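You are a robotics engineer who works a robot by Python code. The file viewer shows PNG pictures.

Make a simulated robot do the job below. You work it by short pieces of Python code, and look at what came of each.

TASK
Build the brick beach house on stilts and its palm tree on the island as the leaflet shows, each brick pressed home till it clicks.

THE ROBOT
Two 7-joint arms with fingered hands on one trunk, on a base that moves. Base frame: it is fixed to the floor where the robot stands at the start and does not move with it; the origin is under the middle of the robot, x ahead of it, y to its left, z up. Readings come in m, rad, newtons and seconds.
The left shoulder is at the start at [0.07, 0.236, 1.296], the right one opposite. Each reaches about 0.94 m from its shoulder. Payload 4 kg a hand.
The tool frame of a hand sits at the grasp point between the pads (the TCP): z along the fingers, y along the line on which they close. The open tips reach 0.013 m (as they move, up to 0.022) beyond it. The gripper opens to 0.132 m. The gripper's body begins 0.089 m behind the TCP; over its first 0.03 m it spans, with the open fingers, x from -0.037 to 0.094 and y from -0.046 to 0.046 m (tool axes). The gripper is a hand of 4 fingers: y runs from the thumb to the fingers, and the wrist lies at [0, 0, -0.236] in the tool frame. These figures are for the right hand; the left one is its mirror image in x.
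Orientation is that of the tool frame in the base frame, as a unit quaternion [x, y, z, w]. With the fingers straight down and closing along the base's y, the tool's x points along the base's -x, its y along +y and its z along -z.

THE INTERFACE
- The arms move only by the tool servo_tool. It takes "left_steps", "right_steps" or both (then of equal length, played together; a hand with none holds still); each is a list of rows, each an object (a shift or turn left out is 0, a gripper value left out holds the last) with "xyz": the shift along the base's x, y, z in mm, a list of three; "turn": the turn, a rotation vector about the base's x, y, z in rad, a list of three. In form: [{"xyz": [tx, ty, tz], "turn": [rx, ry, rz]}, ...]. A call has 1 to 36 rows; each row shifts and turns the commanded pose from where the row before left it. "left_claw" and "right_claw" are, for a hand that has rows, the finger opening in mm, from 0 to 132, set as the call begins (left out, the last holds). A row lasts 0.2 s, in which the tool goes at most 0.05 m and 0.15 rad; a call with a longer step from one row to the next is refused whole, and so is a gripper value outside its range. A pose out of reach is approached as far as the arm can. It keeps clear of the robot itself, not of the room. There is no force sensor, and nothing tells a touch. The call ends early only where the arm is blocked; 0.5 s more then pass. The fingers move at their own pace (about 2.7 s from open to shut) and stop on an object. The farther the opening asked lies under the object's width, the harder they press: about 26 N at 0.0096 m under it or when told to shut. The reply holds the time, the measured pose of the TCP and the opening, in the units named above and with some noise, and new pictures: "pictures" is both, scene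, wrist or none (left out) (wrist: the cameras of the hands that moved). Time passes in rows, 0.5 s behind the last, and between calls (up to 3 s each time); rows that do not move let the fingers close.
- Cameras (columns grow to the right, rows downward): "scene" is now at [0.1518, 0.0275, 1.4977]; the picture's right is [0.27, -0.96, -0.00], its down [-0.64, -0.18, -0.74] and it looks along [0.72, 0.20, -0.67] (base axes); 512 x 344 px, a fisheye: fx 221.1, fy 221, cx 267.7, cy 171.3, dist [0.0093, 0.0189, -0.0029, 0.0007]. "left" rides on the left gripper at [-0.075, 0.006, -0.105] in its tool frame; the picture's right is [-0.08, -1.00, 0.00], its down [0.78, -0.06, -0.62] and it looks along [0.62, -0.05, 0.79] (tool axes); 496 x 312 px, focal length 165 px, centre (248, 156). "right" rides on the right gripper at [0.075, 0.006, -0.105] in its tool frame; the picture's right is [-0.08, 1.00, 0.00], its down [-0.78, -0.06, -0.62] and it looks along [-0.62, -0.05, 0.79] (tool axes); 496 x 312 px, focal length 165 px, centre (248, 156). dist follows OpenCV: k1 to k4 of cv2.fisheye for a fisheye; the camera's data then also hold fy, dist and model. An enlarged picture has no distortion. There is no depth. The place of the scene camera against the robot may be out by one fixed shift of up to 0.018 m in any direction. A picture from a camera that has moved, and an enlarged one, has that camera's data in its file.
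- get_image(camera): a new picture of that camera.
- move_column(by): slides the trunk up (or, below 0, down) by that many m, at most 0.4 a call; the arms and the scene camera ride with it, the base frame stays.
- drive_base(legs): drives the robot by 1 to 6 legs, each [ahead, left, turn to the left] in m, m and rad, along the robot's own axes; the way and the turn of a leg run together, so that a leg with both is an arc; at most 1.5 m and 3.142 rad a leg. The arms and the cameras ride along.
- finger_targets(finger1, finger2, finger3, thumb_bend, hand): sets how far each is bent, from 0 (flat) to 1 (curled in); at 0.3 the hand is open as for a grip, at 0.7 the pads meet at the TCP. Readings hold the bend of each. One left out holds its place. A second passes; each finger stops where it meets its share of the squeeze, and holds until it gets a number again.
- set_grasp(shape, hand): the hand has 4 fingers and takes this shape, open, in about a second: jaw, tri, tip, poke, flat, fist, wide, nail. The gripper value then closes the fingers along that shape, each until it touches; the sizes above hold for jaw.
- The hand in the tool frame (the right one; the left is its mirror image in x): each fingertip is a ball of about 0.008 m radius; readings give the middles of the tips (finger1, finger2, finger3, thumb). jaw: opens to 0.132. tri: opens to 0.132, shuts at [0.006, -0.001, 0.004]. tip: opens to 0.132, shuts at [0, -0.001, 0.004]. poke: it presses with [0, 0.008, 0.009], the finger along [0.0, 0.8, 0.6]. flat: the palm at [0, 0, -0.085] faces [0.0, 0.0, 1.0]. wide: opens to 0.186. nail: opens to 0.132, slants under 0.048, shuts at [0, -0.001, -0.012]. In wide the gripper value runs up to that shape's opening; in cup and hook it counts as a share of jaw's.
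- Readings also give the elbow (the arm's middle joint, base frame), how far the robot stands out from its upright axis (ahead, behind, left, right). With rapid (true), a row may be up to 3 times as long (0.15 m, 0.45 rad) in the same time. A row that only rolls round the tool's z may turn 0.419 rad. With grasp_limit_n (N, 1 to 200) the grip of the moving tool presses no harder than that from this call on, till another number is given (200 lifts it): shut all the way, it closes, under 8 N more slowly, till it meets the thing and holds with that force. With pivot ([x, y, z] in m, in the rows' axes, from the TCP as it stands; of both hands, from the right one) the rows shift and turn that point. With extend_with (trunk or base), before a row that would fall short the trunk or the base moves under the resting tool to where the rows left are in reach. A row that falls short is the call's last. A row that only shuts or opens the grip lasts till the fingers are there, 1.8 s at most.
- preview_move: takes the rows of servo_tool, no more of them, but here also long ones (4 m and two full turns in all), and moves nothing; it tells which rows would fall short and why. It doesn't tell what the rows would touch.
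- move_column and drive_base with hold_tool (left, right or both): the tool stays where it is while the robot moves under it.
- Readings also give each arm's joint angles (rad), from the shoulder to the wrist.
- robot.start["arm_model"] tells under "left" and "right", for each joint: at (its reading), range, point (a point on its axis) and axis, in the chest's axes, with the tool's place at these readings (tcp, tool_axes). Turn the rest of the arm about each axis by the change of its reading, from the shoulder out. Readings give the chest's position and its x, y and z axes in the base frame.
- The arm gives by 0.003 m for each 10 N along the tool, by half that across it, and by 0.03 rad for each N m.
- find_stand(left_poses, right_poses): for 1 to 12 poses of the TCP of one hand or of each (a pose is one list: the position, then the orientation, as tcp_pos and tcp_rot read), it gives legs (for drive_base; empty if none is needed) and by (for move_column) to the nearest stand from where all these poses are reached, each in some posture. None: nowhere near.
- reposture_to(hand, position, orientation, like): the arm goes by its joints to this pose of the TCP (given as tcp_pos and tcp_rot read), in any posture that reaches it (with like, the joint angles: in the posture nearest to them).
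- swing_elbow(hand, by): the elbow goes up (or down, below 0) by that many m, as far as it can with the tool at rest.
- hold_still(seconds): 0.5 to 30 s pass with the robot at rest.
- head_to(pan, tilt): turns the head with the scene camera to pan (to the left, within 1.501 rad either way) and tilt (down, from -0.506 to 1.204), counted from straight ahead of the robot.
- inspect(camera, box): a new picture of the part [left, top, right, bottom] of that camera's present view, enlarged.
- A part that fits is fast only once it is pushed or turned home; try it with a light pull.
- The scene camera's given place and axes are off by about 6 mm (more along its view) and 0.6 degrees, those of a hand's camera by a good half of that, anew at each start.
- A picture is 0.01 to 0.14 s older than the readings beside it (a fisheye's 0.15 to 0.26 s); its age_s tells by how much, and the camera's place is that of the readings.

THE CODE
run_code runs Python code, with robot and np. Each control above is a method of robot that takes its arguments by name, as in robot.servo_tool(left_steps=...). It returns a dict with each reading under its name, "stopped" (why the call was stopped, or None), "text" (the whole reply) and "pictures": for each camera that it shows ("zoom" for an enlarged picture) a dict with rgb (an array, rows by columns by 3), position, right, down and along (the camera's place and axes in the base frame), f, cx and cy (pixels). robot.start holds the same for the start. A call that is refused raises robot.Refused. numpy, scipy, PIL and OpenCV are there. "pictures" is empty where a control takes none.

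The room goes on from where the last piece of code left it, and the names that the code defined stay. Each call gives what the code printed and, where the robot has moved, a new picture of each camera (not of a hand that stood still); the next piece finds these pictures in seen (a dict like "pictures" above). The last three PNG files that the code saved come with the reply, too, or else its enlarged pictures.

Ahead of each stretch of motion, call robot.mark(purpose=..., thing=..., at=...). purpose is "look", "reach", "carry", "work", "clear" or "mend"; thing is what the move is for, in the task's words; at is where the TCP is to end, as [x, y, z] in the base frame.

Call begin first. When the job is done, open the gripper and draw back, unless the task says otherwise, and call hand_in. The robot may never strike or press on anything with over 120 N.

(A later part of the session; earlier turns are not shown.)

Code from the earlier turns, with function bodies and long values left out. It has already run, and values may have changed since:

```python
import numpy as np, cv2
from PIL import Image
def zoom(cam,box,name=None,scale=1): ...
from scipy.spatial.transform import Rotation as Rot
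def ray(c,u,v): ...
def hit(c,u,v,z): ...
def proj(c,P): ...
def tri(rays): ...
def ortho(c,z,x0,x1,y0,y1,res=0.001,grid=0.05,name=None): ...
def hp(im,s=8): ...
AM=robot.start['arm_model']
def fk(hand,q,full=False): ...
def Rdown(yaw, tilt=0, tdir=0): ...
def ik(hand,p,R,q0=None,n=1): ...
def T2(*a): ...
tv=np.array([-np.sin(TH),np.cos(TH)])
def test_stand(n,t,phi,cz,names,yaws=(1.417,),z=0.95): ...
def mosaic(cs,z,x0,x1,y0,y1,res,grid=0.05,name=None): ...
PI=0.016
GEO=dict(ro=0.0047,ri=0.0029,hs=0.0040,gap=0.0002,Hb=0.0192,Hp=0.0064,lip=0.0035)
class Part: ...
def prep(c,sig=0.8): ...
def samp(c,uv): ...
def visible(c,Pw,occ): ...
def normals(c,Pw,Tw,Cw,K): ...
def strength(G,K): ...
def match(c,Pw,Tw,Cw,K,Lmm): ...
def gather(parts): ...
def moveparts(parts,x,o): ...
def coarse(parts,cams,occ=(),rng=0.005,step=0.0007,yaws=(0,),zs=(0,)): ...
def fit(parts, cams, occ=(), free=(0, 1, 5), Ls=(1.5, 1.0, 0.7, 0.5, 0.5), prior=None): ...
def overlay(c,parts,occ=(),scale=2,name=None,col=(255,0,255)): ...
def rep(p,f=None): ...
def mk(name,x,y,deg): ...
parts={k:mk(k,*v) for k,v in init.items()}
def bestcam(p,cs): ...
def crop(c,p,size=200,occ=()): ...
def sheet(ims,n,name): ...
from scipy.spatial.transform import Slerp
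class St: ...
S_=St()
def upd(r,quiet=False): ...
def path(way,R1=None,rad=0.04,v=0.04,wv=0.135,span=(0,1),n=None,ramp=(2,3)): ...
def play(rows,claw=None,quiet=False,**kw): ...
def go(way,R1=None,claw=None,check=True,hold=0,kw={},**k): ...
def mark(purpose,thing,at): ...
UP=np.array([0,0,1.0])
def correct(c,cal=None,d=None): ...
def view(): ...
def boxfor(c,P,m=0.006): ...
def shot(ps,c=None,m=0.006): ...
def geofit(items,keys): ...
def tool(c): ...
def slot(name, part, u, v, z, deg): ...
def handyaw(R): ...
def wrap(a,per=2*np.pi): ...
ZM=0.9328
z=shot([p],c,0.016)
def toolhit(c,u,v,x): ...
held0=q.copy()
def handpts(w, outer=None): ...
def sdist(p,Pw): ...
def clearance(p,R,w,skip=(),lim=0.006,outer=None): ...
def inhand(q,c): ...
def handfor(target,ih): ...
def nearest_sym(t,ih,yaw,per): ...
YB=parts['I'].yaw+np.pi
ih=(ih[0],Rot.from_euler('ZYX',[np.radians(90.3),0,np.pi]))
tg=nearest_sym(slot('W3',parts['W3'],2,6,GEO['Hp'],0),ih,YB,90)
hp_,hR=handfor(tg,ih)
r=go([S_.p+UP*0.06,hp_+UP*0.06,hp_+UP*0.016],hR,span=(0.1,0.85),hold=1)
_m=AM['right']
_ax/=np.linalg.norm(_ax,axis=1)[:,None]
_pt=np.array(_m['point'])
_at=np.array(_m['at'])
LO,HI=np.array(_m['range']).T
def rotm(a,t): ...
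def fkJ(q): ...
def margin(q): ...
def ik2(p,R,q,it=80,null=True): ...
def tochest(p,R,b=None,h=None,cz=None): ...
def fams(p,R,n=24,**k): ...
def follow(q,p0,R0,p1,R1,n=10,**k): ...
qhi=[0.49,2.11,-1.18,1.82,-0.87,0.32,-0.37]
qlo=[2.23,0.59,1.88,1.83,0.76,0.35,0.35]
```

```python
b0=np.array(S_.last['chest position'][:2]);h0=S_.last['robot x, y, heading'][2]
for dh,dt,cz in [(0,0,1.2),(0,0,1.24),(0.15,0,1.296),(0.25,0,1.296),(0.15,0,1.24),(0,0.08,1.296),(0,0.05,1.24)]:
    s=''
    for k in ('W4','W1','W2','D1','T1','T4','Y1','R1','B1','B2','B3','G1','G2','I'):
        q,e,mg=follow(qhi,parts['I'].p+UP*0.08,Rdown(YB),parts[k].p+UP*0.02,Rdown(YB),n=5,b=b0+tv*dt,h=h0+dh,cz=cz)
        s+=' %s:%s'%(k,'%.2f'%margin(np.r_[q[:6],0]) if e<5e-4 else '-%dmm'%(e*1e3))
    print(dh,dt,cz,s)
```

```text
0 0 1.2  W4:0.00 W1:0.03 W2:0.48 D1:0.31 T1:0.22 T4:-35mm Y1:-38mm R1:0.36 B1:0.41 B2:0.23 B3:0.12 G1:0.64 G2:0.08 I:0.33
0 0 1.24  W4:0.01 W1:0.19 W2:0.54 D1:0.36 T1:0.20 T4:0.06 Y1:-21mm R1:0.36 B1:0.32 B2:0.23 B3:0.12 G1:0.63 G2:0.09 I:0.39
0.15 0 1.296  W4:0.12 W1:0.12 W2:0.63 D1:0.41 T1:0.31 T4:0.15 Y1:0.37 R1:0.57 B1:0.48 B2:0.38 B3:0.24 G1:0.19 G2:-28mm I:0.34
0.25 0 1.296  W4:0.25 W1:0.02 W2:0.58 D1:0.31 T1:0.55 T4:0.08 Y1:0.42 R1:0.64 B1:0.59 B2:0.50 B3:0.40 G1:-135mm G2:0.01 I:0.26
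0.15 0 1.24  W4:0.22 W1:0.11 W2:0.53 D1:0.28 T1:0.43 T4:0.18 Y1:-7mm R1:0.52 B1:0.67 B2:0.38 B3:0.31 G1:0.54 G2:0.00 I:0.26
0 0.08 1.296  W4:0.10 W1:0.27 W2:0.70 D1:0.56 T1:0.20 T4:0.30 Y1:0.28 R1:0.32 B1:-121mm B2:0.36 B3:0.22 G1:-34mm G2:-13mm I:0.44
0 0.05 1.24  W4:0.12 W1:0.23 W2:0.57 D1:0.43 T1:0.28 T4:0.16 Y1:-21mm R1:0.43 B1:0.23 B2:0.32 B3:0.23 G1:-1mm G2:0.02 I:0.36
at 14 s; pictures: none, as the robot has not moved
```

```python
pa=S_.p+UP*0.11;pb=hp_+UP*0.10
qa,e,_=ik2(*tochest(pa,S_.R),S_.last['right_joint angles'],it=30);qb,e2,_=ik2(*tochest(pb,hR),qhi)
print(qa,e,qb,e2)
Rb=Rot.from_euler('z',h0)
for t in np.linspace(0,1,9):
    T,Rt,J,C=fkJ(qa+(qb-qa)*t);print(np.round(Rb.apply(T)+np.r_[b0,1.296],3),'z axis',np.round(Rb.apply(Rt[:,2]),2))
```

```text
[ 2.3221  0.8193 -2.2694  2.1647 -1.207   0.3475  1.7905] 1.4820373865482624e-16 [ 0.2055  2.1833 -0.7651  1.6843 -0.9964  0.5383 -0.3407] 9.206534867761968e-17
[0.544 0.487 1.063] z axis [-0.  0. -1.]
[0.516 0.49  1.026] z axis [-0.25  0.02 -0.97]
[0.519 0.481 0.996] z axis [-0.43  0.08 -0.9 ]
[0.551 0.454 0.968] z axis [-0.51  0.17 -0.84]
[0.605 0.405 0.944] z axis [-0.51  0.24 -0.83]
[0.67  0.335 0.933] z axis [-0.43  0.27 -0.86]
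[0.738 0.255 0.948] z axis [-0.3   0.24 -0.92]
[0.803 0.188 0.993] z axis [-0.15  0.14 -0.98]
[0.86  0.157 1.061] z axis [ 0.  0. -1.]
at 14 s; pictures: none, as the robot has not moved
```

```python
mark('carry','white stilt brick',hp_)
r=go([S_.p+UP*0.15])
pb=hp_+UP*0.14;qb,e2,_=ik2(*tochest(pb,hR),qhi);print(qb)
def repost(p,R,like):
    r=robot.reposture_to(hand='right',position=[float(x) for x in p],orientation=[float(x) for x in R.as_quat()],like=[float(x) for x in like])
    S_.p=np.array(p,float);S_.R=R;upd(r);return r
try:
    r=repost(pb,hR,qb);print(r['right_elbow'],r['right_fingertips'],r['chest position'])
except robot.Refused as e: print('refused',e)
```

```text
t 16.3 tcp [ 545.   487.9 1102.2] -cmd [1.3 0.9 1.2] rot [-1. -3.  4.] w 0.0287 q [ 2.37  0.85 -2.18  2.15 -1.32  0.43  1.76] 
[ 0.1975  2.2365 -0.717   1.6577 -1.0506  0.6087 -0.372 ]
refused it found no way there; nothing moved
at 16 s; pictures: scene, right
```

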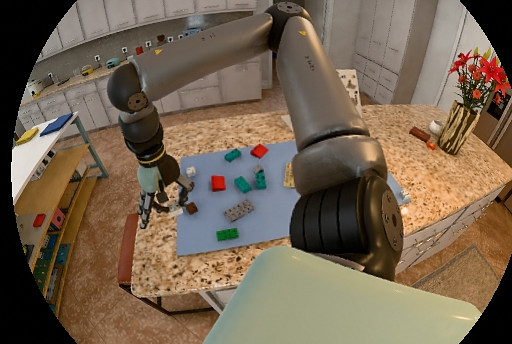

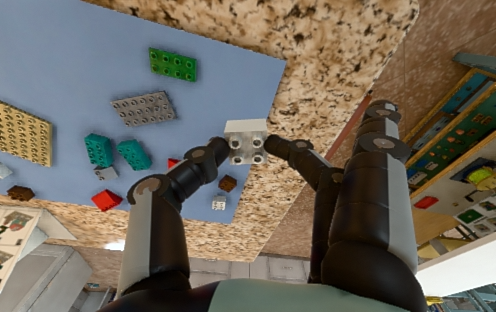

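```python
qa=np.array(S_.last['right_joint angles'])
def jpath(qa,qb):
    T=np.array([fkJ(qa+(qb-qa)*t)[0] for t in np.linspace(0,1,15)]);d=T[-1]-T[0];d/=np.linalg.norm(d)
    return min(T[0,2],T[-1,2])-T[:,2].min(),np.linalg.norm(np.cross(T-T[0],d),axis=1).max(),T[:,2].min()+1.296
def selfmotion(pc,Rc,q):
    out=[]
    for sg in (1,-1):
        qq=q.copy();n0=None
        for i in range(40):
            n=np.linalg.svd(fkJ(qq)[2])[2][-1];n=n*sg*np.sign(n[0]) if n0 is None else n*np.sign(n@n0);n0=n
            qq,e,_=ik2(pc,Rc,qq+0.12*n,it=5,null=False)
            if e>1e-3 or margin(qq)<0.03: break
            out.append(qq)
    return out
for fr in (1,0.7,0.4,0):
  for zz in (1.03,1.1,1.2,1.3):
    p=S_.p+(hp_-S_.p)*fr;p[2]=zz;pc,Rc=tochest(p,hR);q,e,_=ik2(pc,Rc,qhi)
    if e>1e-3: print(fr,zz,'no');continue
    c_=sorted([(jpath(qa,x),tuple(np.round(x,2))) for x in selfmotion(pc,Rc,q)+[q]])
    print(fr,zz,np.round(c_[0][0],3),np.array(c_[0][1]))
```

```text
1 1.03 [0.055 0.103 0.975] [ 0.71  1.89 -0.88  1.58 -1.42  0.24 -0.51]
1 1.1 [0.111 0.115 0.989] [ 0.41  2.07 -0.65  1.59 -1.37  0.45 -0.5 ]
1 1.2 [0.101 0.146 1.004] [ 0.2   2.3  -0.53  1.51 -1.36  0.73 -0.57]
1 1.3 [0.107 0.211 0.998] [-0.01  2.52 -0.56  1.29 -1.42  1.05 -0.79]
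0.7 1.03 [0.035 0.078 0.995] [ 0.54  1.85 -0.61  1.96 -1.43  0.2  -0.06]
0.7 1.1 [0.075 0.077 1.025] [ 0.37  2.01 -0.39  1.96 -1.43  0.38 -0.06]
0.7 1.2 [0.053 0.097 1.051] [ 0.25  2.27 -0.25  1.87 -1.4   0.66 -0.14]
0.7 1.3 [0.049 0.152 1.055] [ 0.14  2.56 -0.26  1.69 -1.39  0.96 -0.32]
0.4 1.03 [0.023 0.088 1.007] [-0.42  1.82  0.42  2.16 -1.44  0.19  0.39]
0.4 1.1 [0.054 0.063 1.046] [-0.14  1.99  0.25  2.16 -1.41  0.39  0.39]
0.4 1.2 [0.024 0.071 1.081] [ 0.02  2.25  0.19  2.07 -1.38  0.68  0.32]
0.4 1.3 [0.016 0.125 1.089] [ 0.08  2.54  0.12  1.88 -1.38  0.97  0.13]
0 1.03 [0.    0.002 1.03 ] [ 2.22  0.83 -2.26  2.15 -1.19  0.26  0.91]
0 1.1 [0.028 0.133 1.072] [-0.5   2.53  0.51  2.17 -0.89  0.52  0.97]
0 1.2 [0.015 0.167 1.09 ] [-0.55  2.38  0.93  2.04 -1.39  0.68  0.79]
0 1.3 no
at 16 s; pictures: none, as the robot has not moved
```

```python
done=False
for fr,zz in ((0.5,1.14),(0.4,1.16),(0.3,1.16),(0.4,1.2)):
    p=S_.p+(hp_-S_.p)*fr;p[2]=zz;pc,Rc=tochest(p,hR);q,e,_=ik2(pc,Rc,qhi)
    c_=sorted([(jpath(qa,x),tuple(x)) for x in selfmotion(pc,Rc,q)+[q] if margin(x)>0.08]);print(fr,zz,c_[0][0],np.round(c_[0][1],2))
    try: r=repost(p,hR,c_[0][1]);done=True;break
    except robot.Refused as e: print('refused',e)
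if done:
    r=go([hp_+UP*0.08,hp_+UP*0.018],hR,hold=1);print(r['right_elbow'],r['right_fingertips'],r['chest position'])
```

```text
0.5 1.14 (np.float64(0.05054664576795187), np.float64(0.06766896743968663), np.float64(1.0542126044059106)) [ 0.11  2.15 -0.05  2.1  -1.32  0.53  0.24]
refused it found no way there; nothing moved
0.4 1.16 (np.float64(0.034975779327101886), np.float64(0.06258346235611469), np.float64(1.0697834708467606)) [-0.01  2.18  0.16  2.13 -1.33  0.59  0.37]
refused it found no way there; nothing moved
0.3 1.16 (np.float64(0.028453529244713227), np.float64(0.06005764405663895), np.float64(1.0763057209291493)) [-0.16  2.2   0.36  2.15 -1.32  0.59  0.51]
refused it found no way there; nothing moved
0.4 1.2 (np.float64(0.023976262592650344), np.float64(0.0710534709065506), np.float64(1.080782987581212)) [ 0.02  2.25  0.19  2.07 -1.38  0.68  0.32]
refused it found no way there; nothing moved
at 16 s; pictures: scene
```

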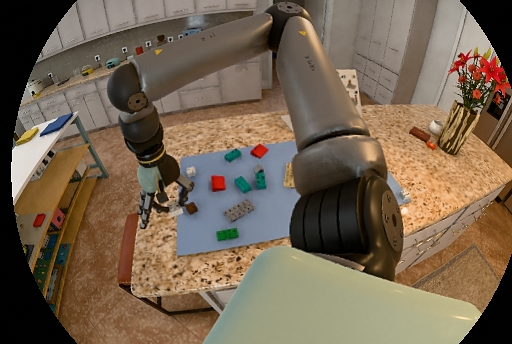

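```python
done=False
for zz,like in ((1.10,None),(1.16,None)):
    p=hp_.copy();p[2]=zz
    try:
        r=robot.reposture_to(hand='right',position=[float(x) for x in p],orientation=[float(x) for x in hR.as_quat()]);S_.p=p;S_.R=hR;upd(r);done=True;break
    except robot.Refused as e: print('refused',e)
if not done:
    for fr in (0.3,0.5,0.7,1):
        p=S_.p+(hp_-S_.p)*fr;p[2]=1.05
        print(fr,robot.preview_move(right_steps=path([p],hR))['text'])
```

```text
refused it found no way there; nothing moved
refused it found no way there; nothing moved
0.3 every row is in reach
right fingertips at the last pose, as now bent (base frame): [[0.55, 0.378, 1.051], [0.619, 0.391, 1.047], [0.556, 0.424, 1.051], [0.661, 0.385, 1.049]]
0.5 right hand would fall short: row 6, 7, 8, 9 (row 6: joint 3, 5 at its end (1 is at the shoulder); short by 0.027 m and 0.105 rad; another posture of the arm reaches the last pose; with extend_with the robot looks for a place from which the rows are in reach)
right fingertips at the last pose, as now bent (base frame): [[0.613, 0.312, 1.051], [0.682, 0.325, 1.047], [0.619, 0.358, 1.051], [0.724, 0.319, 1.049]]
0.7 right hand would fall short: row 5, 6, 7, 8, 9, 10, 11 (row 5: joint 3, 5 at its end (1 is at the shoulder); short by 0.006 m and 0.017 rad; another posture of the arm reaches the last pose; with extend_with the robot looks for a place from which the rows are in reach)
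right fingertips at the last pose, as now bent (base frame): [[0.676, 0.246, 1.051], [0.745, 0.259, 1.047], [0.682, 0.292, 1.051], [0.787, 0.253, 1.048]]
1 right hand would fall short: row 5, 6, 7, 8, 9, 10, 11, 12, 13, 14 (row 5: joint 3, 5 at its end (1 is at the shoulder); short by 0.018 m and 0.035 rad; another posture of the arm reaches the last pose; with extend_with the robot looks for a place from which the rows are in reach)
right fingertips at the last pose, as now bent (base frame): [[0.771, 0.147, 1.051], [0.841, 0.16, 1.048], [0.778, 0.193, 1.051], [0.882, 0.154, 1.049]]
at 16 s; pictures: scene
```

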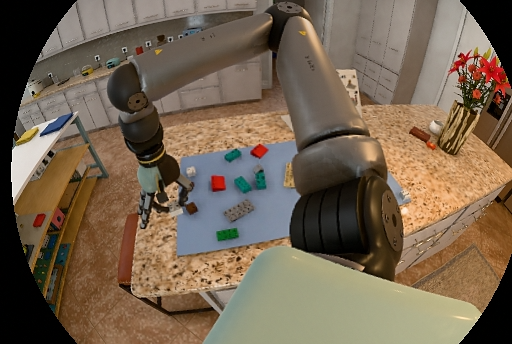

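```python
def ikfix(p,R,q,fix):
    fr=[i for i in range(7) if i not in fix];q=np.array(q,float);Rm=R.as_matrix()
    for i,v in fix.items(): q[i]=v
    for k in range(60):
        T,Rt,J,C=fkJ(q);e=np.r_[p-T,0.3*Rot.from_matrix(Rm@Rt.T).as_rotvec()];J=J[:,fr]
        dq=J.T@np.linalg.solve(J@J.T+1e-5*np.eye(6),e);q[fr]+=dq*min(1,0.2/np.abs(dq).max())
    return q,np.linalg.norm(e),fkJ(q)
pe=hp_+UP*0.09;q=qa.copy();sl=Slerp([0,1],Rot.concatenate([S_.R,hR]))
for t in np.linspace(0,1,11):
    q,e,F=ikfix(*tochest(S_.p+(pe-S_.p)*t,sl(t)),q,{2:-2.5});print(round(t,1),np.round(q,2),round(e,4),'ax5',np.round(Rb.apply(F[2][3:,4]/0.3),2),np.round(F[3][3],2))
```

```text
0.0 [ 2.57  0.7  -2.5   2.16 -1.03  0.5   1.81] 0.0 ax5 [0.62 0.63 0.48] [ 0.24 -0.44  0.22]
0.1 [ 2.59  0.86 -2.5   2.19 -1.17  0.45  1.6 ] 0.0 ax5 [0.71 0.56 0.43] [ 0.21 -0.49  0.19]
0.2 [ 2.61  1.02 -2.5   2.2  -1.31  0.4   1.38] 0.0 ax5 [0.8  0.47 0.38] [ 0.19 -0.52  0.16]
0.3 [ 2.64  1.19 -2.5   2.19 -1.46  0.34  1.14] 0.0 ax5 [0.87 0.35 0.33] [ 0.16 -0.55  0.12]
0.4 [ 2.69  1.34 -2.5   2.15 -1.61  0.27  0.9 ] 0.0 ax5 [0.94 0.22 0.27] [ 0.13 -0.57  0.08]
0.5 [ 2.76  1.49 -2.5   2.08 -1.76  0.19  0.65] 0.0 ax5 [0.98 0.07 0.19] [ 0.11 -0.58  0.03]
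0.6 [ 2.85  1.63 -2.5   1.99 -1.92  0.09  0.41] 0.0 ax5 [ 0.99 -0.08  0.09] [ 0.09 -0.58 -0.01]
0.7 [ 2.97  1.76 -2.5   1.86 -2.07 -0.05  0.18] 0.0 ax5 [ 0.97 -0.23 -0.05] [ 0.08 -0.58 -0.05]
0.8 [ 3.14  1.88 -2.5   1.7  -2.25 -0.23 -0.03] 0.0 ax5 [ 0.91 -0.33 -0.23] [ 0.09 -0.57 -0.09]
0.9 [ 3.49  2.05 -2.5   1.46 -2.57 -0.54 -0.12] 0.0029 ax5 [ 0.81 -0.29 -0.51] [ 0.14 -0.55 -0.12]
1.0 [ 3.6   2.02 -2.5   1.21 -2.57 -0.76 -0.37] 0.0273 ax5 [ 0.68 -0.32 -0.66] [ 0.15 -0.56 -0.11]
at 16 s; pictures: none, as the robot has not moved
```

```python
def rows_from(P,Rs):
    return [dict(xyz=[round(float(x),3) for x in (P[i+1]-P[i])*1e3],turn=[round(float(x),6) for x in (Rs[i+1]*Rs[i].inv()).as_rotvec()]) for i in range(len(P)-1)]
def leanpath(th,s0,N=20,ax=(1,0,0),bow=0.0,dz=0.0):
    u=np.linspace(0,1,N+1);u=0.5*u+0.5*(3*u**2-2*u**3);P=[];Rs=[]
    for t in u:
        a=np.sin(np.pi/2*t/s0)**2 if t<s0 else np.sin(np.pi/2*(1-t)/(1-s0))**2
        P.append(S_.p+(pe-S_.p)*t+np.array([bow,0,dz])*np.sin(np.pi*t));Rs.append(Rot.from_rotvec(np.array(ax)*th*a)*sl(t))
    return rows_from(P,Rs)
for th in (0.35,0.55):
    for s0 in (0.5,0.65):
        for bow in (0,0.08):
            t=robot.preview_move(right_steps=leanpath(th,s0,bow=bow))['text'];print(th,s0,bow,t.split('\n')[0][:200])
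```

```text
0.35 0.5 0 right hand would fall short: row 7, 8, 9, 10, 11, 12, 13, 14, 15, 16, 17, 18, 19, 20 (row 7: joint 3, 5 at its end (1 is at the shoulder); short by 0.022 m and 0.052 rad; another posture of the arm re
0.35 0.5 0.08 right hand would fall short: row 6, 7, 8, 9, 10, 11, 12, 13, 14, 15, 16, 17, 18, 19, 20 (row 6: joint 3, 5 at its end (1 is at the shoulder); short by 0.005 m and 0.017 rad; another posture of the arm
0.35 0.65 0 right hand would fall short: row 7, 8, 9, 10, 11, 12, 13, 14, 15, 16, 17, 18, 19, 20 (row 7: joint 3, 5 at its end (1 is at the shoulder); short by 0.015 m and 0.035 rad; another posture of the arm re
0.35 0.65 0.08 right hand would fall short: row 7, 8, 9, 10, 11, 12, 13, 14, 15, 16, 17, 18, 19, 20 (row 7: joint 3, 5 at its end (1 is at the shoulder); short by 0.033 m and 0.07 rad; another posture of the arm rea
0.55 0.5 0 right hand would fall short: row 6, 7, 8, 9, 10, 11, 12, 13, 14, 15, 16, 17, 18, 19, 20 (row 6: joint 3, 5 at its end (1 is at the shoulder); short by 0.005 m and 0.017 rad; another posture of the arm
0.55 0.5 0.08 right hand would fall short: row 6, 7, 8, 9, 10, 11, 12, 13, 14, 15, 16, 17, 18, 19, 20 (row 6: joint 3, 5 at its end (1 is at the shoulder); short by 0.016 m and 0.052 rad; another posture of the arm
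0.55 0.65 0 right hand would fall short: row 7, 8, 9, 10, 11, 12, 13, 14, 15, 16, 17, 18, 19, 20 (row 7: joint 3, 5 at its end (1 is at the shoulder); short by 0.022 m and 0.07 rad; another posture of the arm rea
0.55 0.65 0.08 right hand would fall short: row 6, 7, 8, 9, 10, 11, 12, 13, 14, 15, 16, 17, 18, 19, 20 (row 6: joint 3, 5 at its end (1 is at the shoulder); short by 0.006 m and 0.017 rad; another posture of the arm
at 16 s; pictures: scene
```

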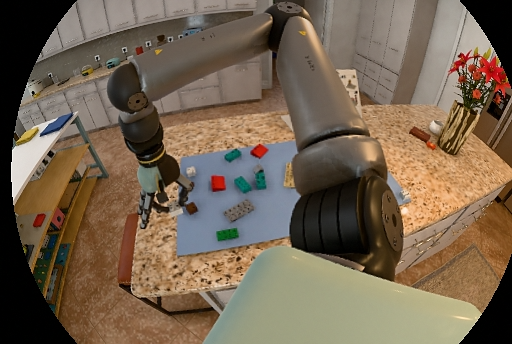

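```python
for cz,zz in ((1.296,0.99),(1.40,1.0),(1.46,1.0)):
  print(cz,zz);q=qa.copy()
  for t in np.linspace(0,1,11):
    p=S_.p+(pe-S_.p)*t;p[2]=zz
    q,e,F=ikfix(*tochest(p,sl(t),cz=cz),q,{2:-2.5})
    if t>0.25: print(round(t,1),np.round(q,2),round(e,4),np.round(F[3][3],2))
for cz in (1.35,1.40,1.46):
    s=''
    for k in ('W4','W1','W2','D1','T1','T4','Y1','R1','B1','B2','B3','G1','G2','I'):
        q,e,mg=follow(qhi,parts['I'].p+UP*0.08,Rdown(YB),parts[k].p+UP*0.02,Rdown(YB),n=5,cz=cz)
        s+=' %s:%s'%(k,'%.2f'%margin(np.r_[q[:6],0]) if e<5e-4 else '-%dmm'%(e*1e3))
    print(cz,s)
```

```text
1.296 0.99
0.3 [ 2.37  1.23 -2.5   2.18 -1.3   0.11  1.14] 0.0 [ 0.18 -0.56  0.08]
0.4 [ 2.43  1.39 -2.5   2.14 -1.43  0.07  0.9 ] 0.0 [ 0.14 -0.57  0.04]
0.5 [ 2.51  1.55 -2.5   2.08 -1.57  0.02  0.64] 0.0 [ 0.1  -0.58  0.01]
0.6 [ 2.62  1.69 -2.5   1.99 -1.73 -0.05  0.39] 0.0 [ 0.08 -0.58 -0.03]
0.7 [ 2.78  1.84 -2.5   1.87 -1.9  -0.16  0.14] 0.0 [ 0.06 -0.58 -0.08]
0.8 [ 3.11  2.04 -2.5   1.68 -2.22 -0.41 -0.06] 0.0 [ 0.09 -0.55 -0.14]
0.9 [ 3.21  2.04 -2.5   1.5  -2.22 -0.53 -0.35] 0.0406 [ 0.1  -0.55 -0.14]
1.0 [ 3.34  2.07 -2.5   1.31 -2.25 -0.69 -0.64] 0.0749 [ 0.12 -0.55 -0.14]
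1.4 1.0
0.3 [ 2.07  1.19 -2.5   2.09 -1.08 -0.06  1.1 ] 0.0 [ 0.21 -0.55  0.05]
0.4 [ 2.11  1.34 -2.5   2.06 -1.16 -0.08  0.85] 0.0 [ 0.16 -0.57  0.03]
0.5 [ 2.17  1.49 -2.5   2.01 -1.25 -0.1   0.6 ] 0.0 [ 0.12 -0.58  0.01]
0.6 [ 2.25  1.63 -2.5   1.93 -1.35 -0.12  0.34] 0.0 [ 0.08 -0.58 -0.02]
0.7 [ 2.35  1.75 -2.5   1.83 -1.45 -0.16  0.08] 0.0 [ 0.05 -0.58 -0.05]
0.8 [ 2.5   1.87 -2.5   1.7  -1.58 -0.24 -0.19] 0.0 [ 0.04 -0.57 -0.08]
0.9 [ 2.92  2.1  -2.5   1.47 -1.91 -0.55 -0.49] 0.0097 [ 0.06 -0.54 -0.16]
1.0 [ 2.92  2.06 -2.5   1.31 -1.84 -0.54 -0.77] 0.0259 [ 0.06 -0.55 -0.15]
1.46 1.0
0.3 [ 1.87  1.13 -2.5   2.   -0.92 -0.13  1.06] 0.0 [ 0.23 -0.54  0.03]
0.4 [ 1.9   1.27 -2.5   1.97 -0.97 -0.13  0.82] 0.0 [ 0.19 -0.56  0.02]
0.5 [ 1.94  1.4  -2.5   1.92 -1.02 -0.13  0.58] 0.0 [ 0.15 -0.58  0.  ]
0.6 [ 1.98  1.52 -2.5   1.86 -1.07 -0.12  0.33] 0.0 [ 0.11 -0.58 -0.01]
0.7 [ 2.04  1.62 -2.5   1.77 -1.12 -0.11  0.09] 0.0 [ 0.08 -0.58 -0.02]
0.8 [ 2.1   1.7  -2.5   1.67 -1.17 -0.1  -0.16] 0.0 [ 0.06 -0.58 -0.03]
0.9 [ 2.15  1.75 -2.5   1.54 -1.21 -0.09 -0.4 ] 0.0 [ 0.04 -0.58 -0.04]
1.0 [ 2.16  1.76 -2.5   1.39 -1.22 -0.04 -0.64] 0.0 [ 0.04 -0.58 -0.05]
1.35  W4:-91mm W1:0.16 W2:0.69 D1:0.56 T1:-37mm T4:0.52 Y1:0.33 R1:0.04 B1:-103mm B2:0.08 B3:-18mm G1:-35mm G2:0.03 I:0.58
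1.4  W4:0.36 W1:0.41 W2:0.28 D1:0.69 T1:-123mm T4:0.61 Y1:0.48 R1:-84mm B1:-167mm B2:-13mm B3:0.38 G1:-193mm G2:0.13 I:0.68
1.46  W4:0.21 W1:0.51 W2:0.55 D1:0.74 T1:0.26 T4:0.70 Y1:0.64 R1:0.40 B1:-36mm B2:0.45 B3:0.45 G1:-40mm G2:0.41 I:0.82
at 16 s; pictures: none, as the robot has not moved
```

```python
mark('carry','white stilt brick',hp_)
r=robot.move_column(by=0.155,hold_tool='right');upd(r);print(r['chest position'],r['trunk travel left (down, up)'])
for zz in (0.05,):
    rows=path([S_.p*[1,1,0]*0.8+hp_*[1,1,0]*0.2+[0,0,1.02],hp_+UP*zz,hp_+UP*0.018],hR,span=(0,0.85))
    t=robot.preview_move(right_steps=rows)['text'];print(t)
if t.startswith('every'):
    r=play(rows+[dict(xyz=[0,0,0])]);print(r['right_elbow'],r['right_fingertips'],r['chest position'])
```

```text
t 19.1 tcp [ 544.4  487.7 1102.4] -cmd [0.7 0.7 1.4] rot [-2. -5.  4.] w 0.0286 q [ 2.04  0.82 -2.31  2.13 -1.08  0.07  1.77] 
[0.1203, 0.2089, 1.4508] [-0.93, 0.01]
every row is in reach
right fingertips at the last pose, as now bent (base frame): [[0.772, 0.148, 0.977], [0.842, 0.161, 0.974], [0.779, 0.194, 0.977], [0.883, 0.155, 0.975]]
t 23.6 tcp [860.4 159.1 979.1] -cmd [0.7 2.  2.8] rot [ 3. -3.  1.] w 0.0194 q [ 1.57  1.68 -2.11  1.43 -1.03  0.07 -0.54] 
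[0.668, 0.0013, 1.4334] [[0.0233, 0.1023, -0.0123], [-0.0003, 0.0171, 0.0052], [-0.0228, 0.1025, -0.0116], [0.0004, -0.0205, 0.0046]] [0.1212, 0.2055, 1.4494]
at 24 s; pictures: scene, right, left
```

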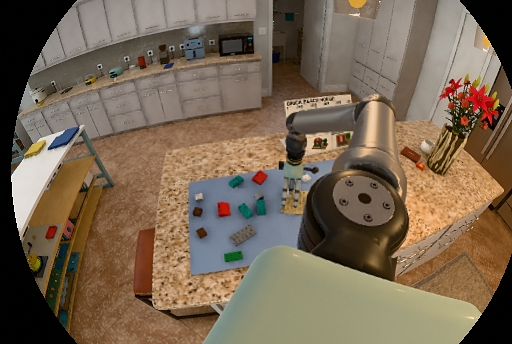

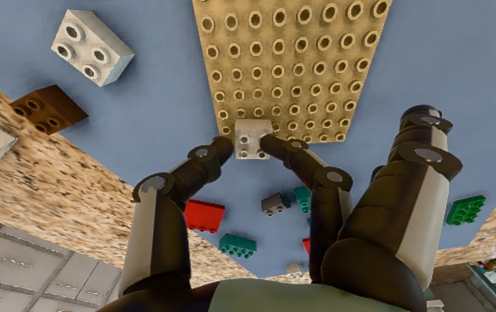

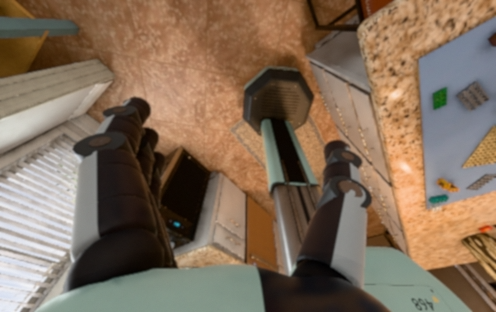

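```python
c=view();I=parts['I']
zI=[correct(zoom('right',b)) for b in ([190,0,390,126],[200,60,360,161])]
zz_=correct(zoom('right',[200,105,310,174],'l1.png',2))
coarse([I],zI,rng=0.006);f=fit([I],zI,free=range(6));rep(I,f);overlay(zI[0],[I],name='l2.png')
q=slot('W3',parts['W3'],2,6,GEO['Hp']+0.003,0);print(coarse([q],[zz_],rng=0.012,step=0.001,zs=(-0.003,0,0.003,0.008),yaws=np.radians([-10,-5,0,5,10])))
f=fit([q],[zz_],free=range(6));rep(q,f);overlay(zz_,[q],name='l3.png')
def inI(q):
    I=parts['I'];l=I.R.inv().apply(q.p-I.p);return np.r_[l[0]/PI+6,l[1]/PI+4,l[2]*1e3],np.degrees((I.R.inv()*q.R).as_euler('ZYX'))
print(inI(q))
```

```text
I [816.1   95.75 931.86] ypr deg [-98.81   0.3    0.02] {'n': 2521, 'inl': np.float64(0.9), 'rms': 0.077, 'sd': array([0.02, 0.02, 0.07, 1.27, 1.19, 0.41])}
[ 0.      0.012   0.003   0.      0.     -0.0873]
W3 [858.31 168.1  942.94] ypr deg [-103.87    1.3     0.55] {'n': 223, 'inl': np.float64(0.84), 'rms': 0.075, 'sd': array([0.2 , 0.34, 0.41, 8.51, 9.89, 6.62])}
(array([ 1.1243,  5.9145, 10.655 ]), array([-5.0648,  1.0012,  0.5519]))
at 24 s; pictures: l1.png, l2.png, l3.png
```

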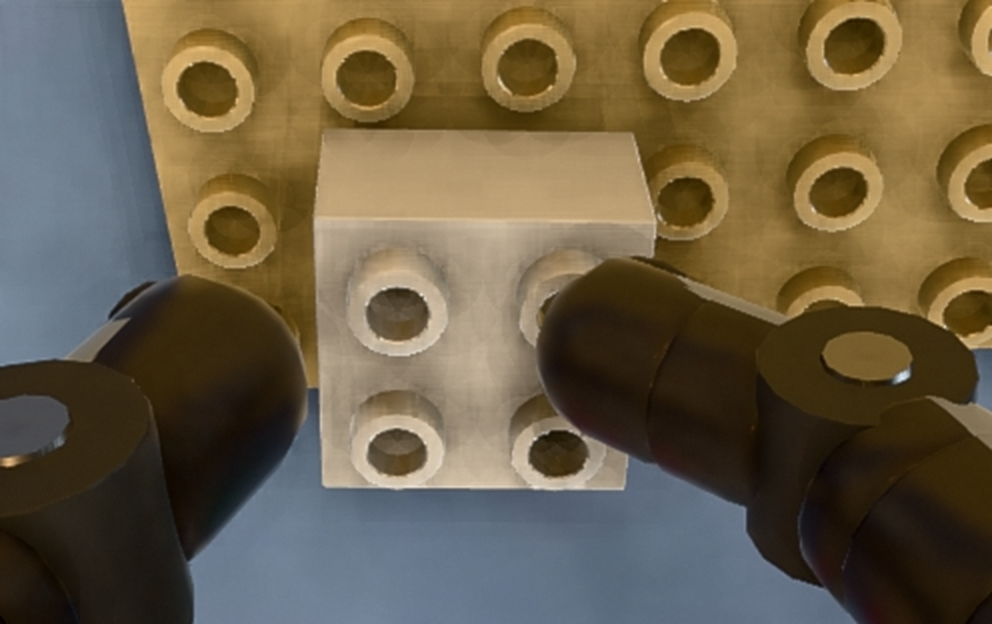

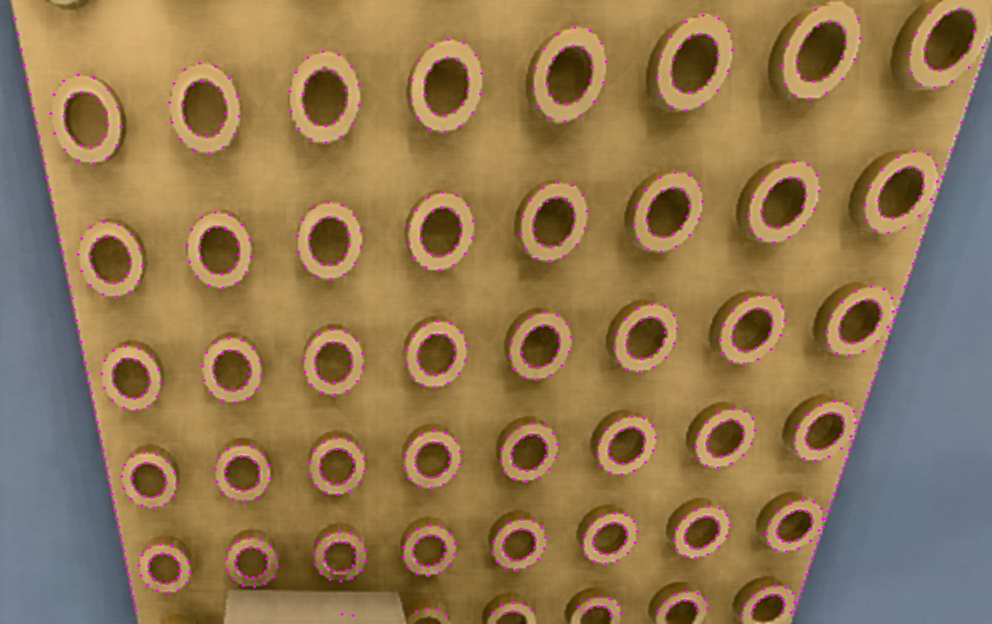

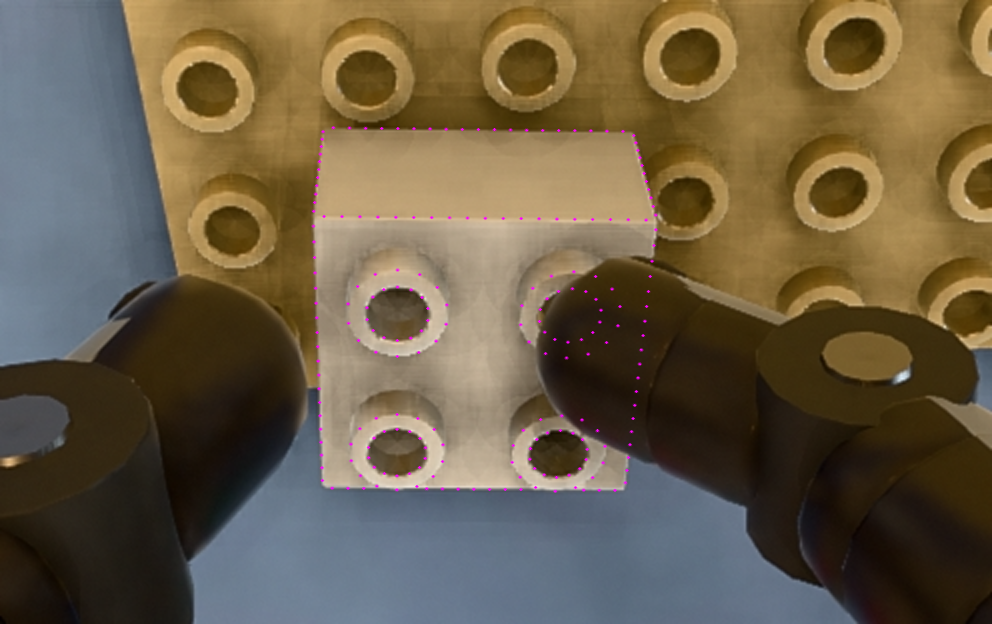

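```python
parts['W3'].p=q.p.copy();parts['W3'].R=q.R;p=parts['W3']
def relgo(c,goal,Rg):
    # commanded pose that brings the tool, as seen with picture c, to the goal
    tp,tR=tool(c);return S_.p+(goal-tp),Rg*tR.inv()*S_.R
Rg=Rdown(p.yaw+np.pi);g=p.p+UP*0.0165+Rg.apply([0,0.001,0]);gc,Rc=relgo(c,g,Rg)
print(gc-S_.p,clearance(g,Rg,0.046,['W3']))
mark('mend','white stilt brick',g)
up=S_.p+UP*0.006
rows=[dict(xyz=[0,0,3]),dict(xyz=[0,0,3])];p0=S_.p;S_.p=up;rows+=path([[gc[0],gc[1],up[2]],gc],Rc,v=0.012,span=(0,0.5),rad=0.012);S_.p=p0
r=play(rows,claw=46)
r=play([dict(xyz=[0,0,0])],claw=0,grasp_limit_n=12);print(r['right_fingertips'],r['right_bend'])
c=view();z=shot([p],c,0.016);q=p.copy();coarse([q],[z],rng=0.003);f=fit([q],[z],free=range(6));rep(q,f);overlay(z,[q],name='l1.png')
ih=inhand(q,z);print('in hand',ih[0]*1e3,np.degrees(ih[1].as_euler('ZYX')))
```

```text
[-0.0035  0.0085 -0.0182] {'f2/I': 4.9, 'th/I': 4.7}
t 25.3 tcp [859.3 168.2 960. ] -cmd [3.2 2.6 2. ] rot [3. 1. 3.] w 0.046 q [ 1.53  1.63 -2.15  1.41 -0.96  0.1  -0.4 ] 
t 26.6 tcp [859.4 168.4 960.4] -cmd [3.3 2.8 2.4] rot [6. 0. 3.] w 0.0262 q [ 1.53  1.63 -2.15  1.41 -0.96  0.09 -0.4 ] 
[[0.0232, 0.0964, -0.008], [-0.0002, 0.0204, 0.0043], [-0.0232, 0.1002, -0.0102], [0.0003, -0.0225, 0.0029]] [0.05, 0.62, 0.04, 0.62]
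W3 [859.88 167.79 943.48] ypr deg [-103.41    0.95    0.39] {'n': 223, 'inl': np.float64(0.96), 'rms': 0.071, 'sd': array([0.21, 0.3 , 0.33, 7.73, 9.05, 6.11])}
in hand [-0.3171 -0.7737 16.3916] [  -0.3025   -1.0417 -179.5536]
at 27 s; pictures: scene, right, l1.png
```

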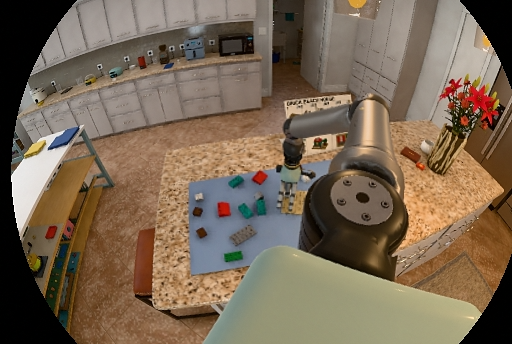

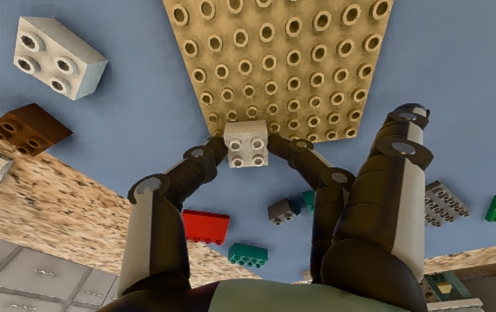

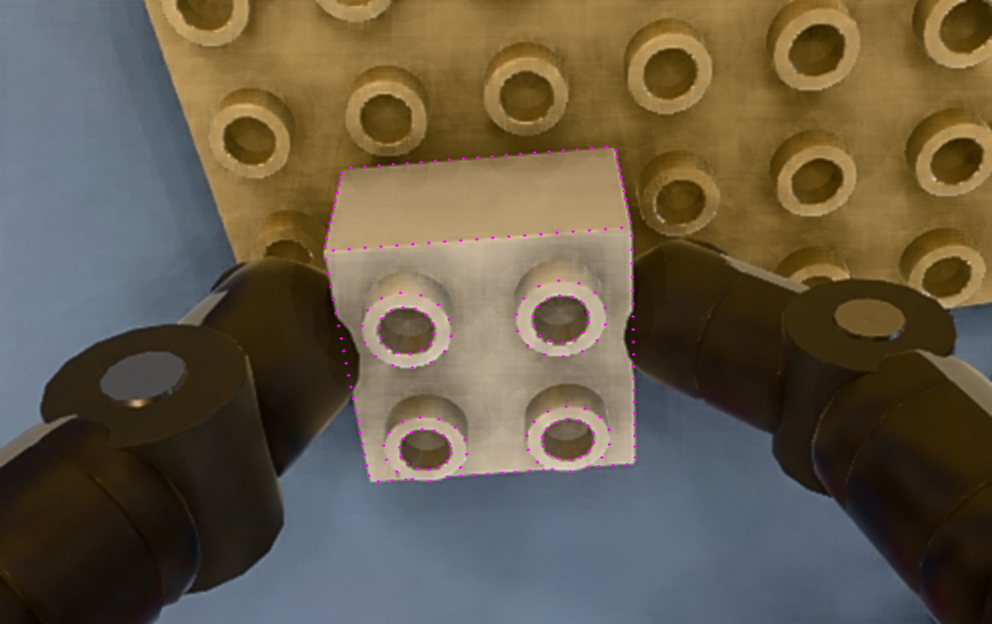

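```python
def plate_shots(c):
    I=parts['I'];Pw=gather([I])[0];tp,_=tool(c)
    u=proj(c,Pw);ok=(u[:,0]>0)&(u[:,0]<496)&(u[:,1]>0)&(u[:,1]<230)&(np.linalg.norm((Pw-tp)[:,:2],axis=1)<0.11)
    return correct(zoom('right',boxfor(c,Pw[ok],0.002)))
zp=plate_shots(c);I2=parts['I'].copy();coarse([I2],[zp],[q],rng=0.004);f=fit([I2],[zp,z],[q],free=range(6));rep(I2,f);overlay(zp,[I2],[q],name='l1.png')
print(tool(c)[0],S_.last['right_tcp_pos'])
```

```text
I [816.52  95.61 932.33] ypr deg [-98.75   0.12   0.06] {'n': 1919, 'inl': np.float64(0.86), 'rms': 0.086, 'sd': array([0.03, 0.03, 0.08, 1.46, 1.28, 0.46])}
[0.8591 0.1677 0.9599] [0.8594, 0.1684, 0.9604]
at 27 s; pictures: l1.png
```

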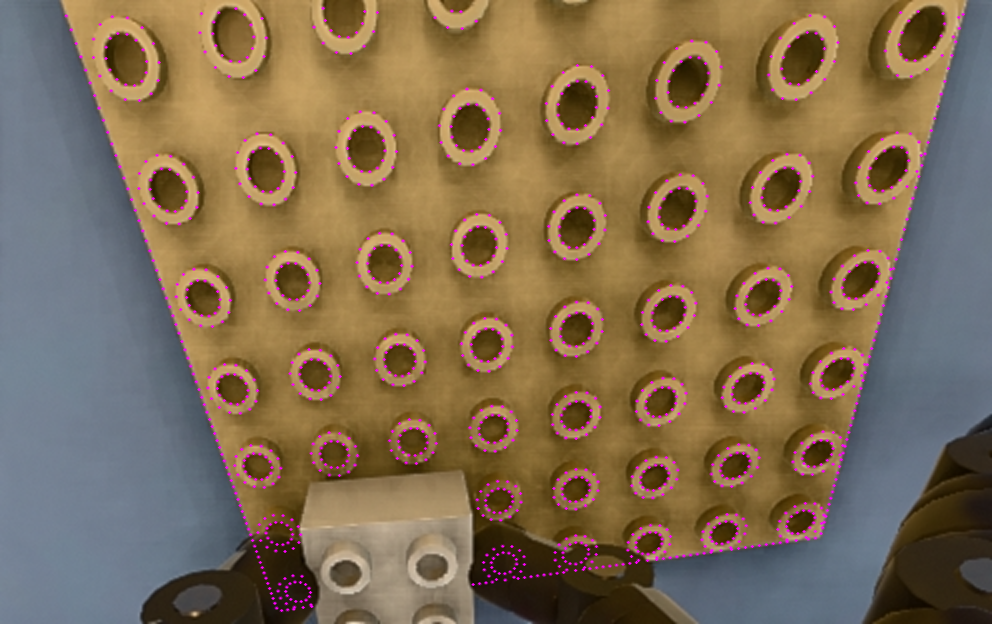

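```python
built=[]   # names of the parts that sit on the plate
def fingermask(z,w=None):
    tp,tR=tool(z);w=S_.last['right_grip_width'] if w is None else w;m=np.ones(z['rgb'].shape[:2],np.uint8)
    ft=np.array(S_.last['right_fingertips']);w=(ft[1,1]-ft[3,1])-0.017
    for k,s in handpts(w).items():
        if k=='palm': continue
        s=np.vstack([np.linspace(s[i],s[i+1],2,endpoint=False) for i in range(len(s)-1)]);P=tR.apply(s[:,:3])+tp
        for p_,r_ in zip(P,s[:,3]):
            d=p_-z['position'];L=np.linalg.norm(d);d/=L
            if d@z['along']<0.3: continue
            a=np.cross(d,[0,0.3,1]);a/=np.linalg.norm(a);b=np.cross(d,a);an=np.linspace(0,6.28,12)[:,None]
            cv2.fillConvexPoly(m,np.clip(proj(z,p_+(r_+0.0007)*(a*np.cos(an)+b*np.sin(an))),-5e3,5e3).astype(np.int32),0)
    z['mask']=m>0;return z
def group(): return [parts['I']]+[parts[k] for k in built]
def fit_held(k,c,guess,rng=0.002,occ=(),name=None,**kw):
    q=guess.copy();z=fingermask(shot([q],c,0.008))
    if rng: coarse([q],[z],occ,rng=rng,step=0.0005,zs=(-0.0015,0,0.0015),**kw)
    f=fit([q],[z],occ,free=range(6),prior=[.004,.004,.004,.1,.1,.1],Ls=(1.5,1.0,0.7,0.5,0.4,0.4));return q,f,z
def fit_plate(c,occ,extra=(),rng=0.0025):
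    zp=fingermask(plate_shots(c));G=group()
    if rng: coarse(G,[zp],occ,rng=rng,step=0.0006)
    f=fit(G,[zp]+list(extra),occ,free=range(6),prior=[.004,.004,.002,.004,.004,.02],Ls=(1.2,0.7,0.5,0.4));return f,zp
def heldguess(k,c):
    tp,tR=tool(c);q=parts[k].copy();q.p=tp+tR.apply(S_.ih[0]);q.R=tR*S_.ih[1];return q
def target(k):
    return slot(k,parts[k],*S_.slot)
def err(q,t):
    I=parts['I'];return I.R.inv().apply(q.p-t.p)*1e3,np.degrees(I.R.inv().apply((q.R*t.R.inv()).as_rotvec()))
def measure(k,guess=None,show=True,rng=0.002):
    c=view();g=heldguess(k,c) if guess is None else guess
    fp,zp=fit_plate(c,[g]);q,f,z=fit_held(k,c,g,rng,occ=group());parts[k].p=q.p;parts[k].R=q.R;S_.ih=inhand(q,c);S_.c=c
    e=err(q,target(k));I=parts['I']
    print('%s off u,v,z'%k,np.round(e[0],2),'deg',np.round(e[1],2),'| fit',f['inl'],f['rms'],'| plate',np.round(I.p*1e3,1),np.round(np.degrees(I.R.as_euler('ZYX')),2),fp['inl'],'| hand',np.round(S_.ih[0]*1e3,1))
    if show:
        z2=dict(z);z2['rgb']=z['rgb'];im=overlay(z,[q],group());Pw=gather(group())[0];v=visible(z,Pw,group()+[q])
        for u in proj(z,Pw[v])*2-0.5: cv2.circle(im,(int(u[0]*16),int(u[1]*16)),14,(0,255,255),-1,cv2.LINE_AA,4)
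        Image.fromarray(im).save('m.png')
    S_.z=z;S_.zp=zp;return e
def aim(k,dz,tilt=0.0):
    # commanded pose that puts the held part dz over its seat; tilt: share of the part's lean that the hand takes out
    t=target(k);q=parts[k];I=parts['I'];tp,tR=tool(S_.c)
    rv=I.R.inv().apply((t.R*q.R.inv()).as_rotvec());rv[:2]*=tilt;dR=Rot.from_rotvec(I.R.apply(rv))
    goal=t.p+I.R.apply(UP)*dz+dR.apply(tp-q.p);return S_.p+goal-tp,dR*S_.R
parts['I'].p=I2.p;parts['I'].R=I2.R;parts['W3'].p=q.p;parts['W3'].R=q.R;S_.ih=ih;S_.c=c;S_.slot=(2,6,GEO['Hp'],0)
gc,Rc=aim('W3',0.0075)
mark('carry','white stilt brick',gc-UP*0.0075)
r=go([S_.p+UP*0.005,gc+UP*0.001,gc],Rc,v=0.008,rad=0.004,span=(0.2,0.9),hold=1)
measure('W3');
```

```text
t 28.0 tcp [856.6 153.  962.3] -cmd [2.5 1.3 1.3] rot [-0. -4.  4.] w 0.0273 q [ 1.52  1.67 -2.13  1.43 -0.97  0.08 -0.51] 
W3 off u,v,z [ 0.31 -0.93  7.07] deg [1.16 0.71 0.06] | fit 0.99 0.067 | plate [816.3  95.9 931.2] [-98.81   0.26   0.07] 0.96 | hand [-0.4 -0.8 16. ]
at 28 s; pictures: scene, right, m.png
```

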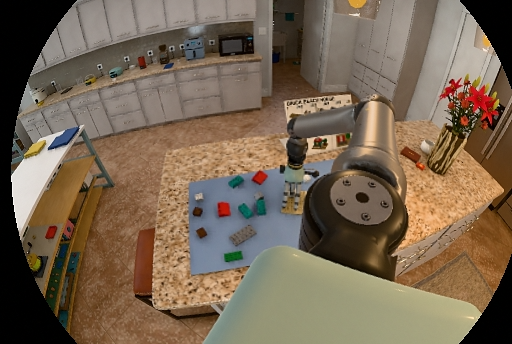

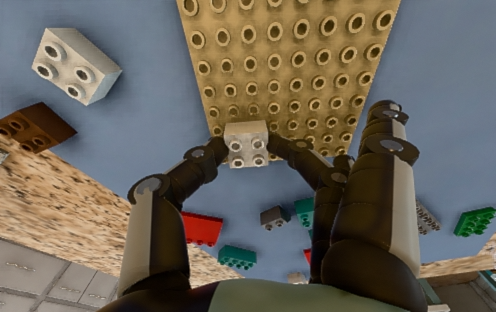

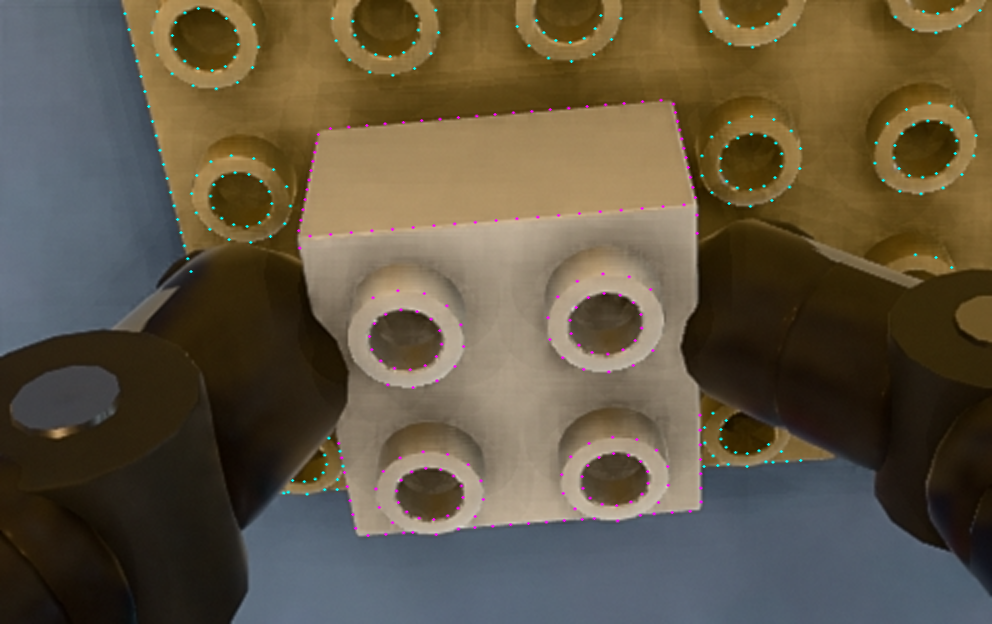

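```python
print(S_.last['right_fingertips'],S_.last['right_bend'])
gc,Rc=aim('W3',0.0)
mark('work','white stilt brick',gc)
r=go([gc+UP*0.006,gc],Rc,v=0.002,rad=0.001,ramp=(0,0),span=(0,0.3),check=False)
print(r['right_fingertips'],r['right_bend'])
measure('W3');
```

```text
[[0.0232, 0.0899, -0.0009], [-0.0002, 0.0204, 0.0043], [-0.0231, 0.0774, 0.0033], [-0.0001, -0.0227, 0.003]] [0.15, 0.62, 0.26, 0.62]
t 29.0 tcp [855.8 154.2 957.7] -cmd [0.7 2.3 3.8] rot [ 3. -4.  2.] w 0.0274 q [ 1.51  1.66 -2.14  1.42 -0.95  0.09 -0.5 ] 
[[0.0232, 0.0899, -0.0009], [-0.0002, 0.0204, 0.0043], [-0.0231, 0.0774, 0.0033], [-0.0001, -0.0227, 0.003]] [0.15, 0.62, 0.26, 0.62]
W3 off u,v,z [-0.15 -0.08  3.21] deg [ 0.92  0.77 -0.04] | fit 1.0 0.065 | plate [817.1  97.4 933.2] [-98.67   0.24   0.01] 0.95 | hand [-0.5 -0.9 15.6]
at 29 s; pictures: scene, right, m.png
```

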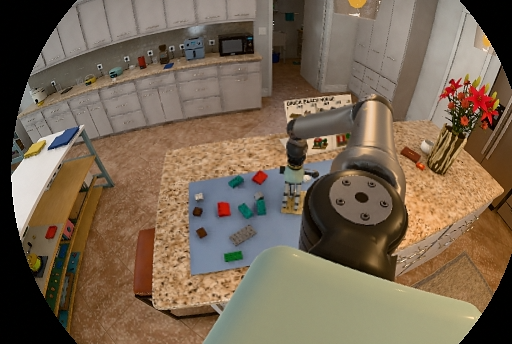

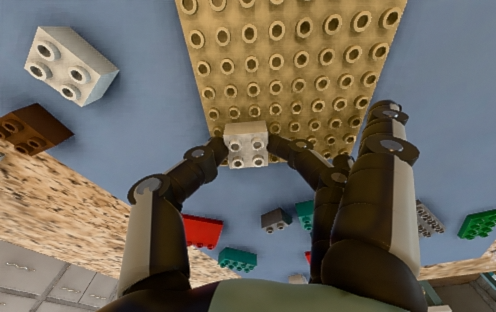

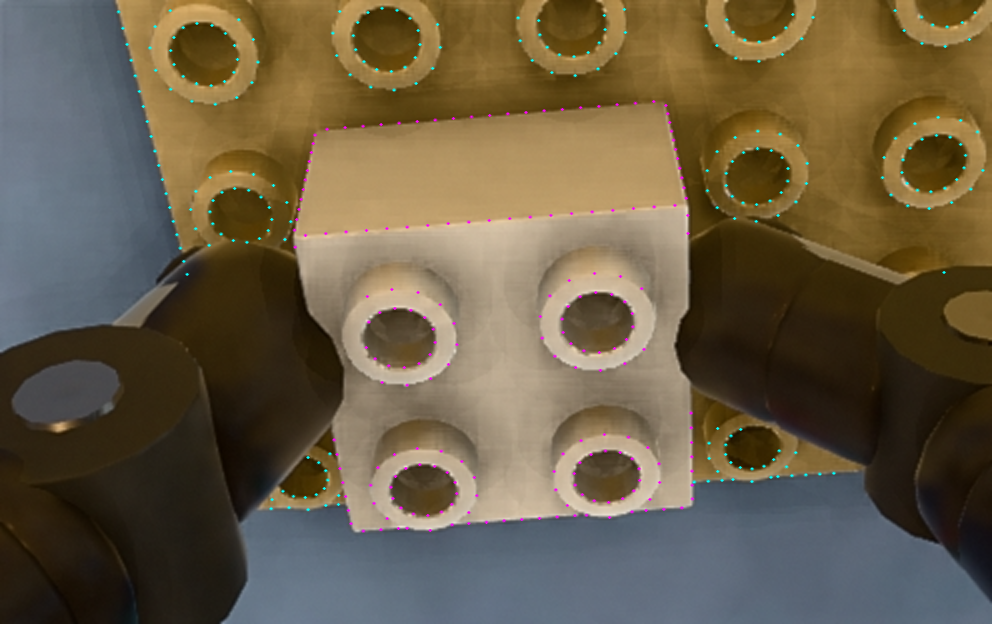

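```python
r=play([dict(xyz=[0,0,-2]),dict(xyz=[0,0,-2])],claw=20,grasp_limit_n=20)
print(r['right_fingertips'],r['right_bend'])
measure('W3');
```

```text
t 29.8 tcp [857.4 153.8 956.9] -cmd [2.3 1.9 7. ] rot [ 3. -7.  2.] w 0.0275 q [ 1.5   1.65 -2.15  1.41 -0.93  0.1  -0.5 ] 
[[0.0232, 0.0899, -0.0009], [-0.0004, 0.0199, 0.0049], [-0.0231, 0.0774, 0.0033], [-0.0004, -0.0223, 0.0029]] [0.15, 0.63, 0.26, 0.62]
W3 off u,v,z [-0.17 -0.04  1.24] deg [ 0.85  2.68 -0.02] | fit 0.99 0.072 | plate [815.7  96.2 932.2] [-98.69   0.34   0.01] 0.95 | hand [-0.8 -0.8 14.6]
at 30 s; pictures: scene, m.png
```

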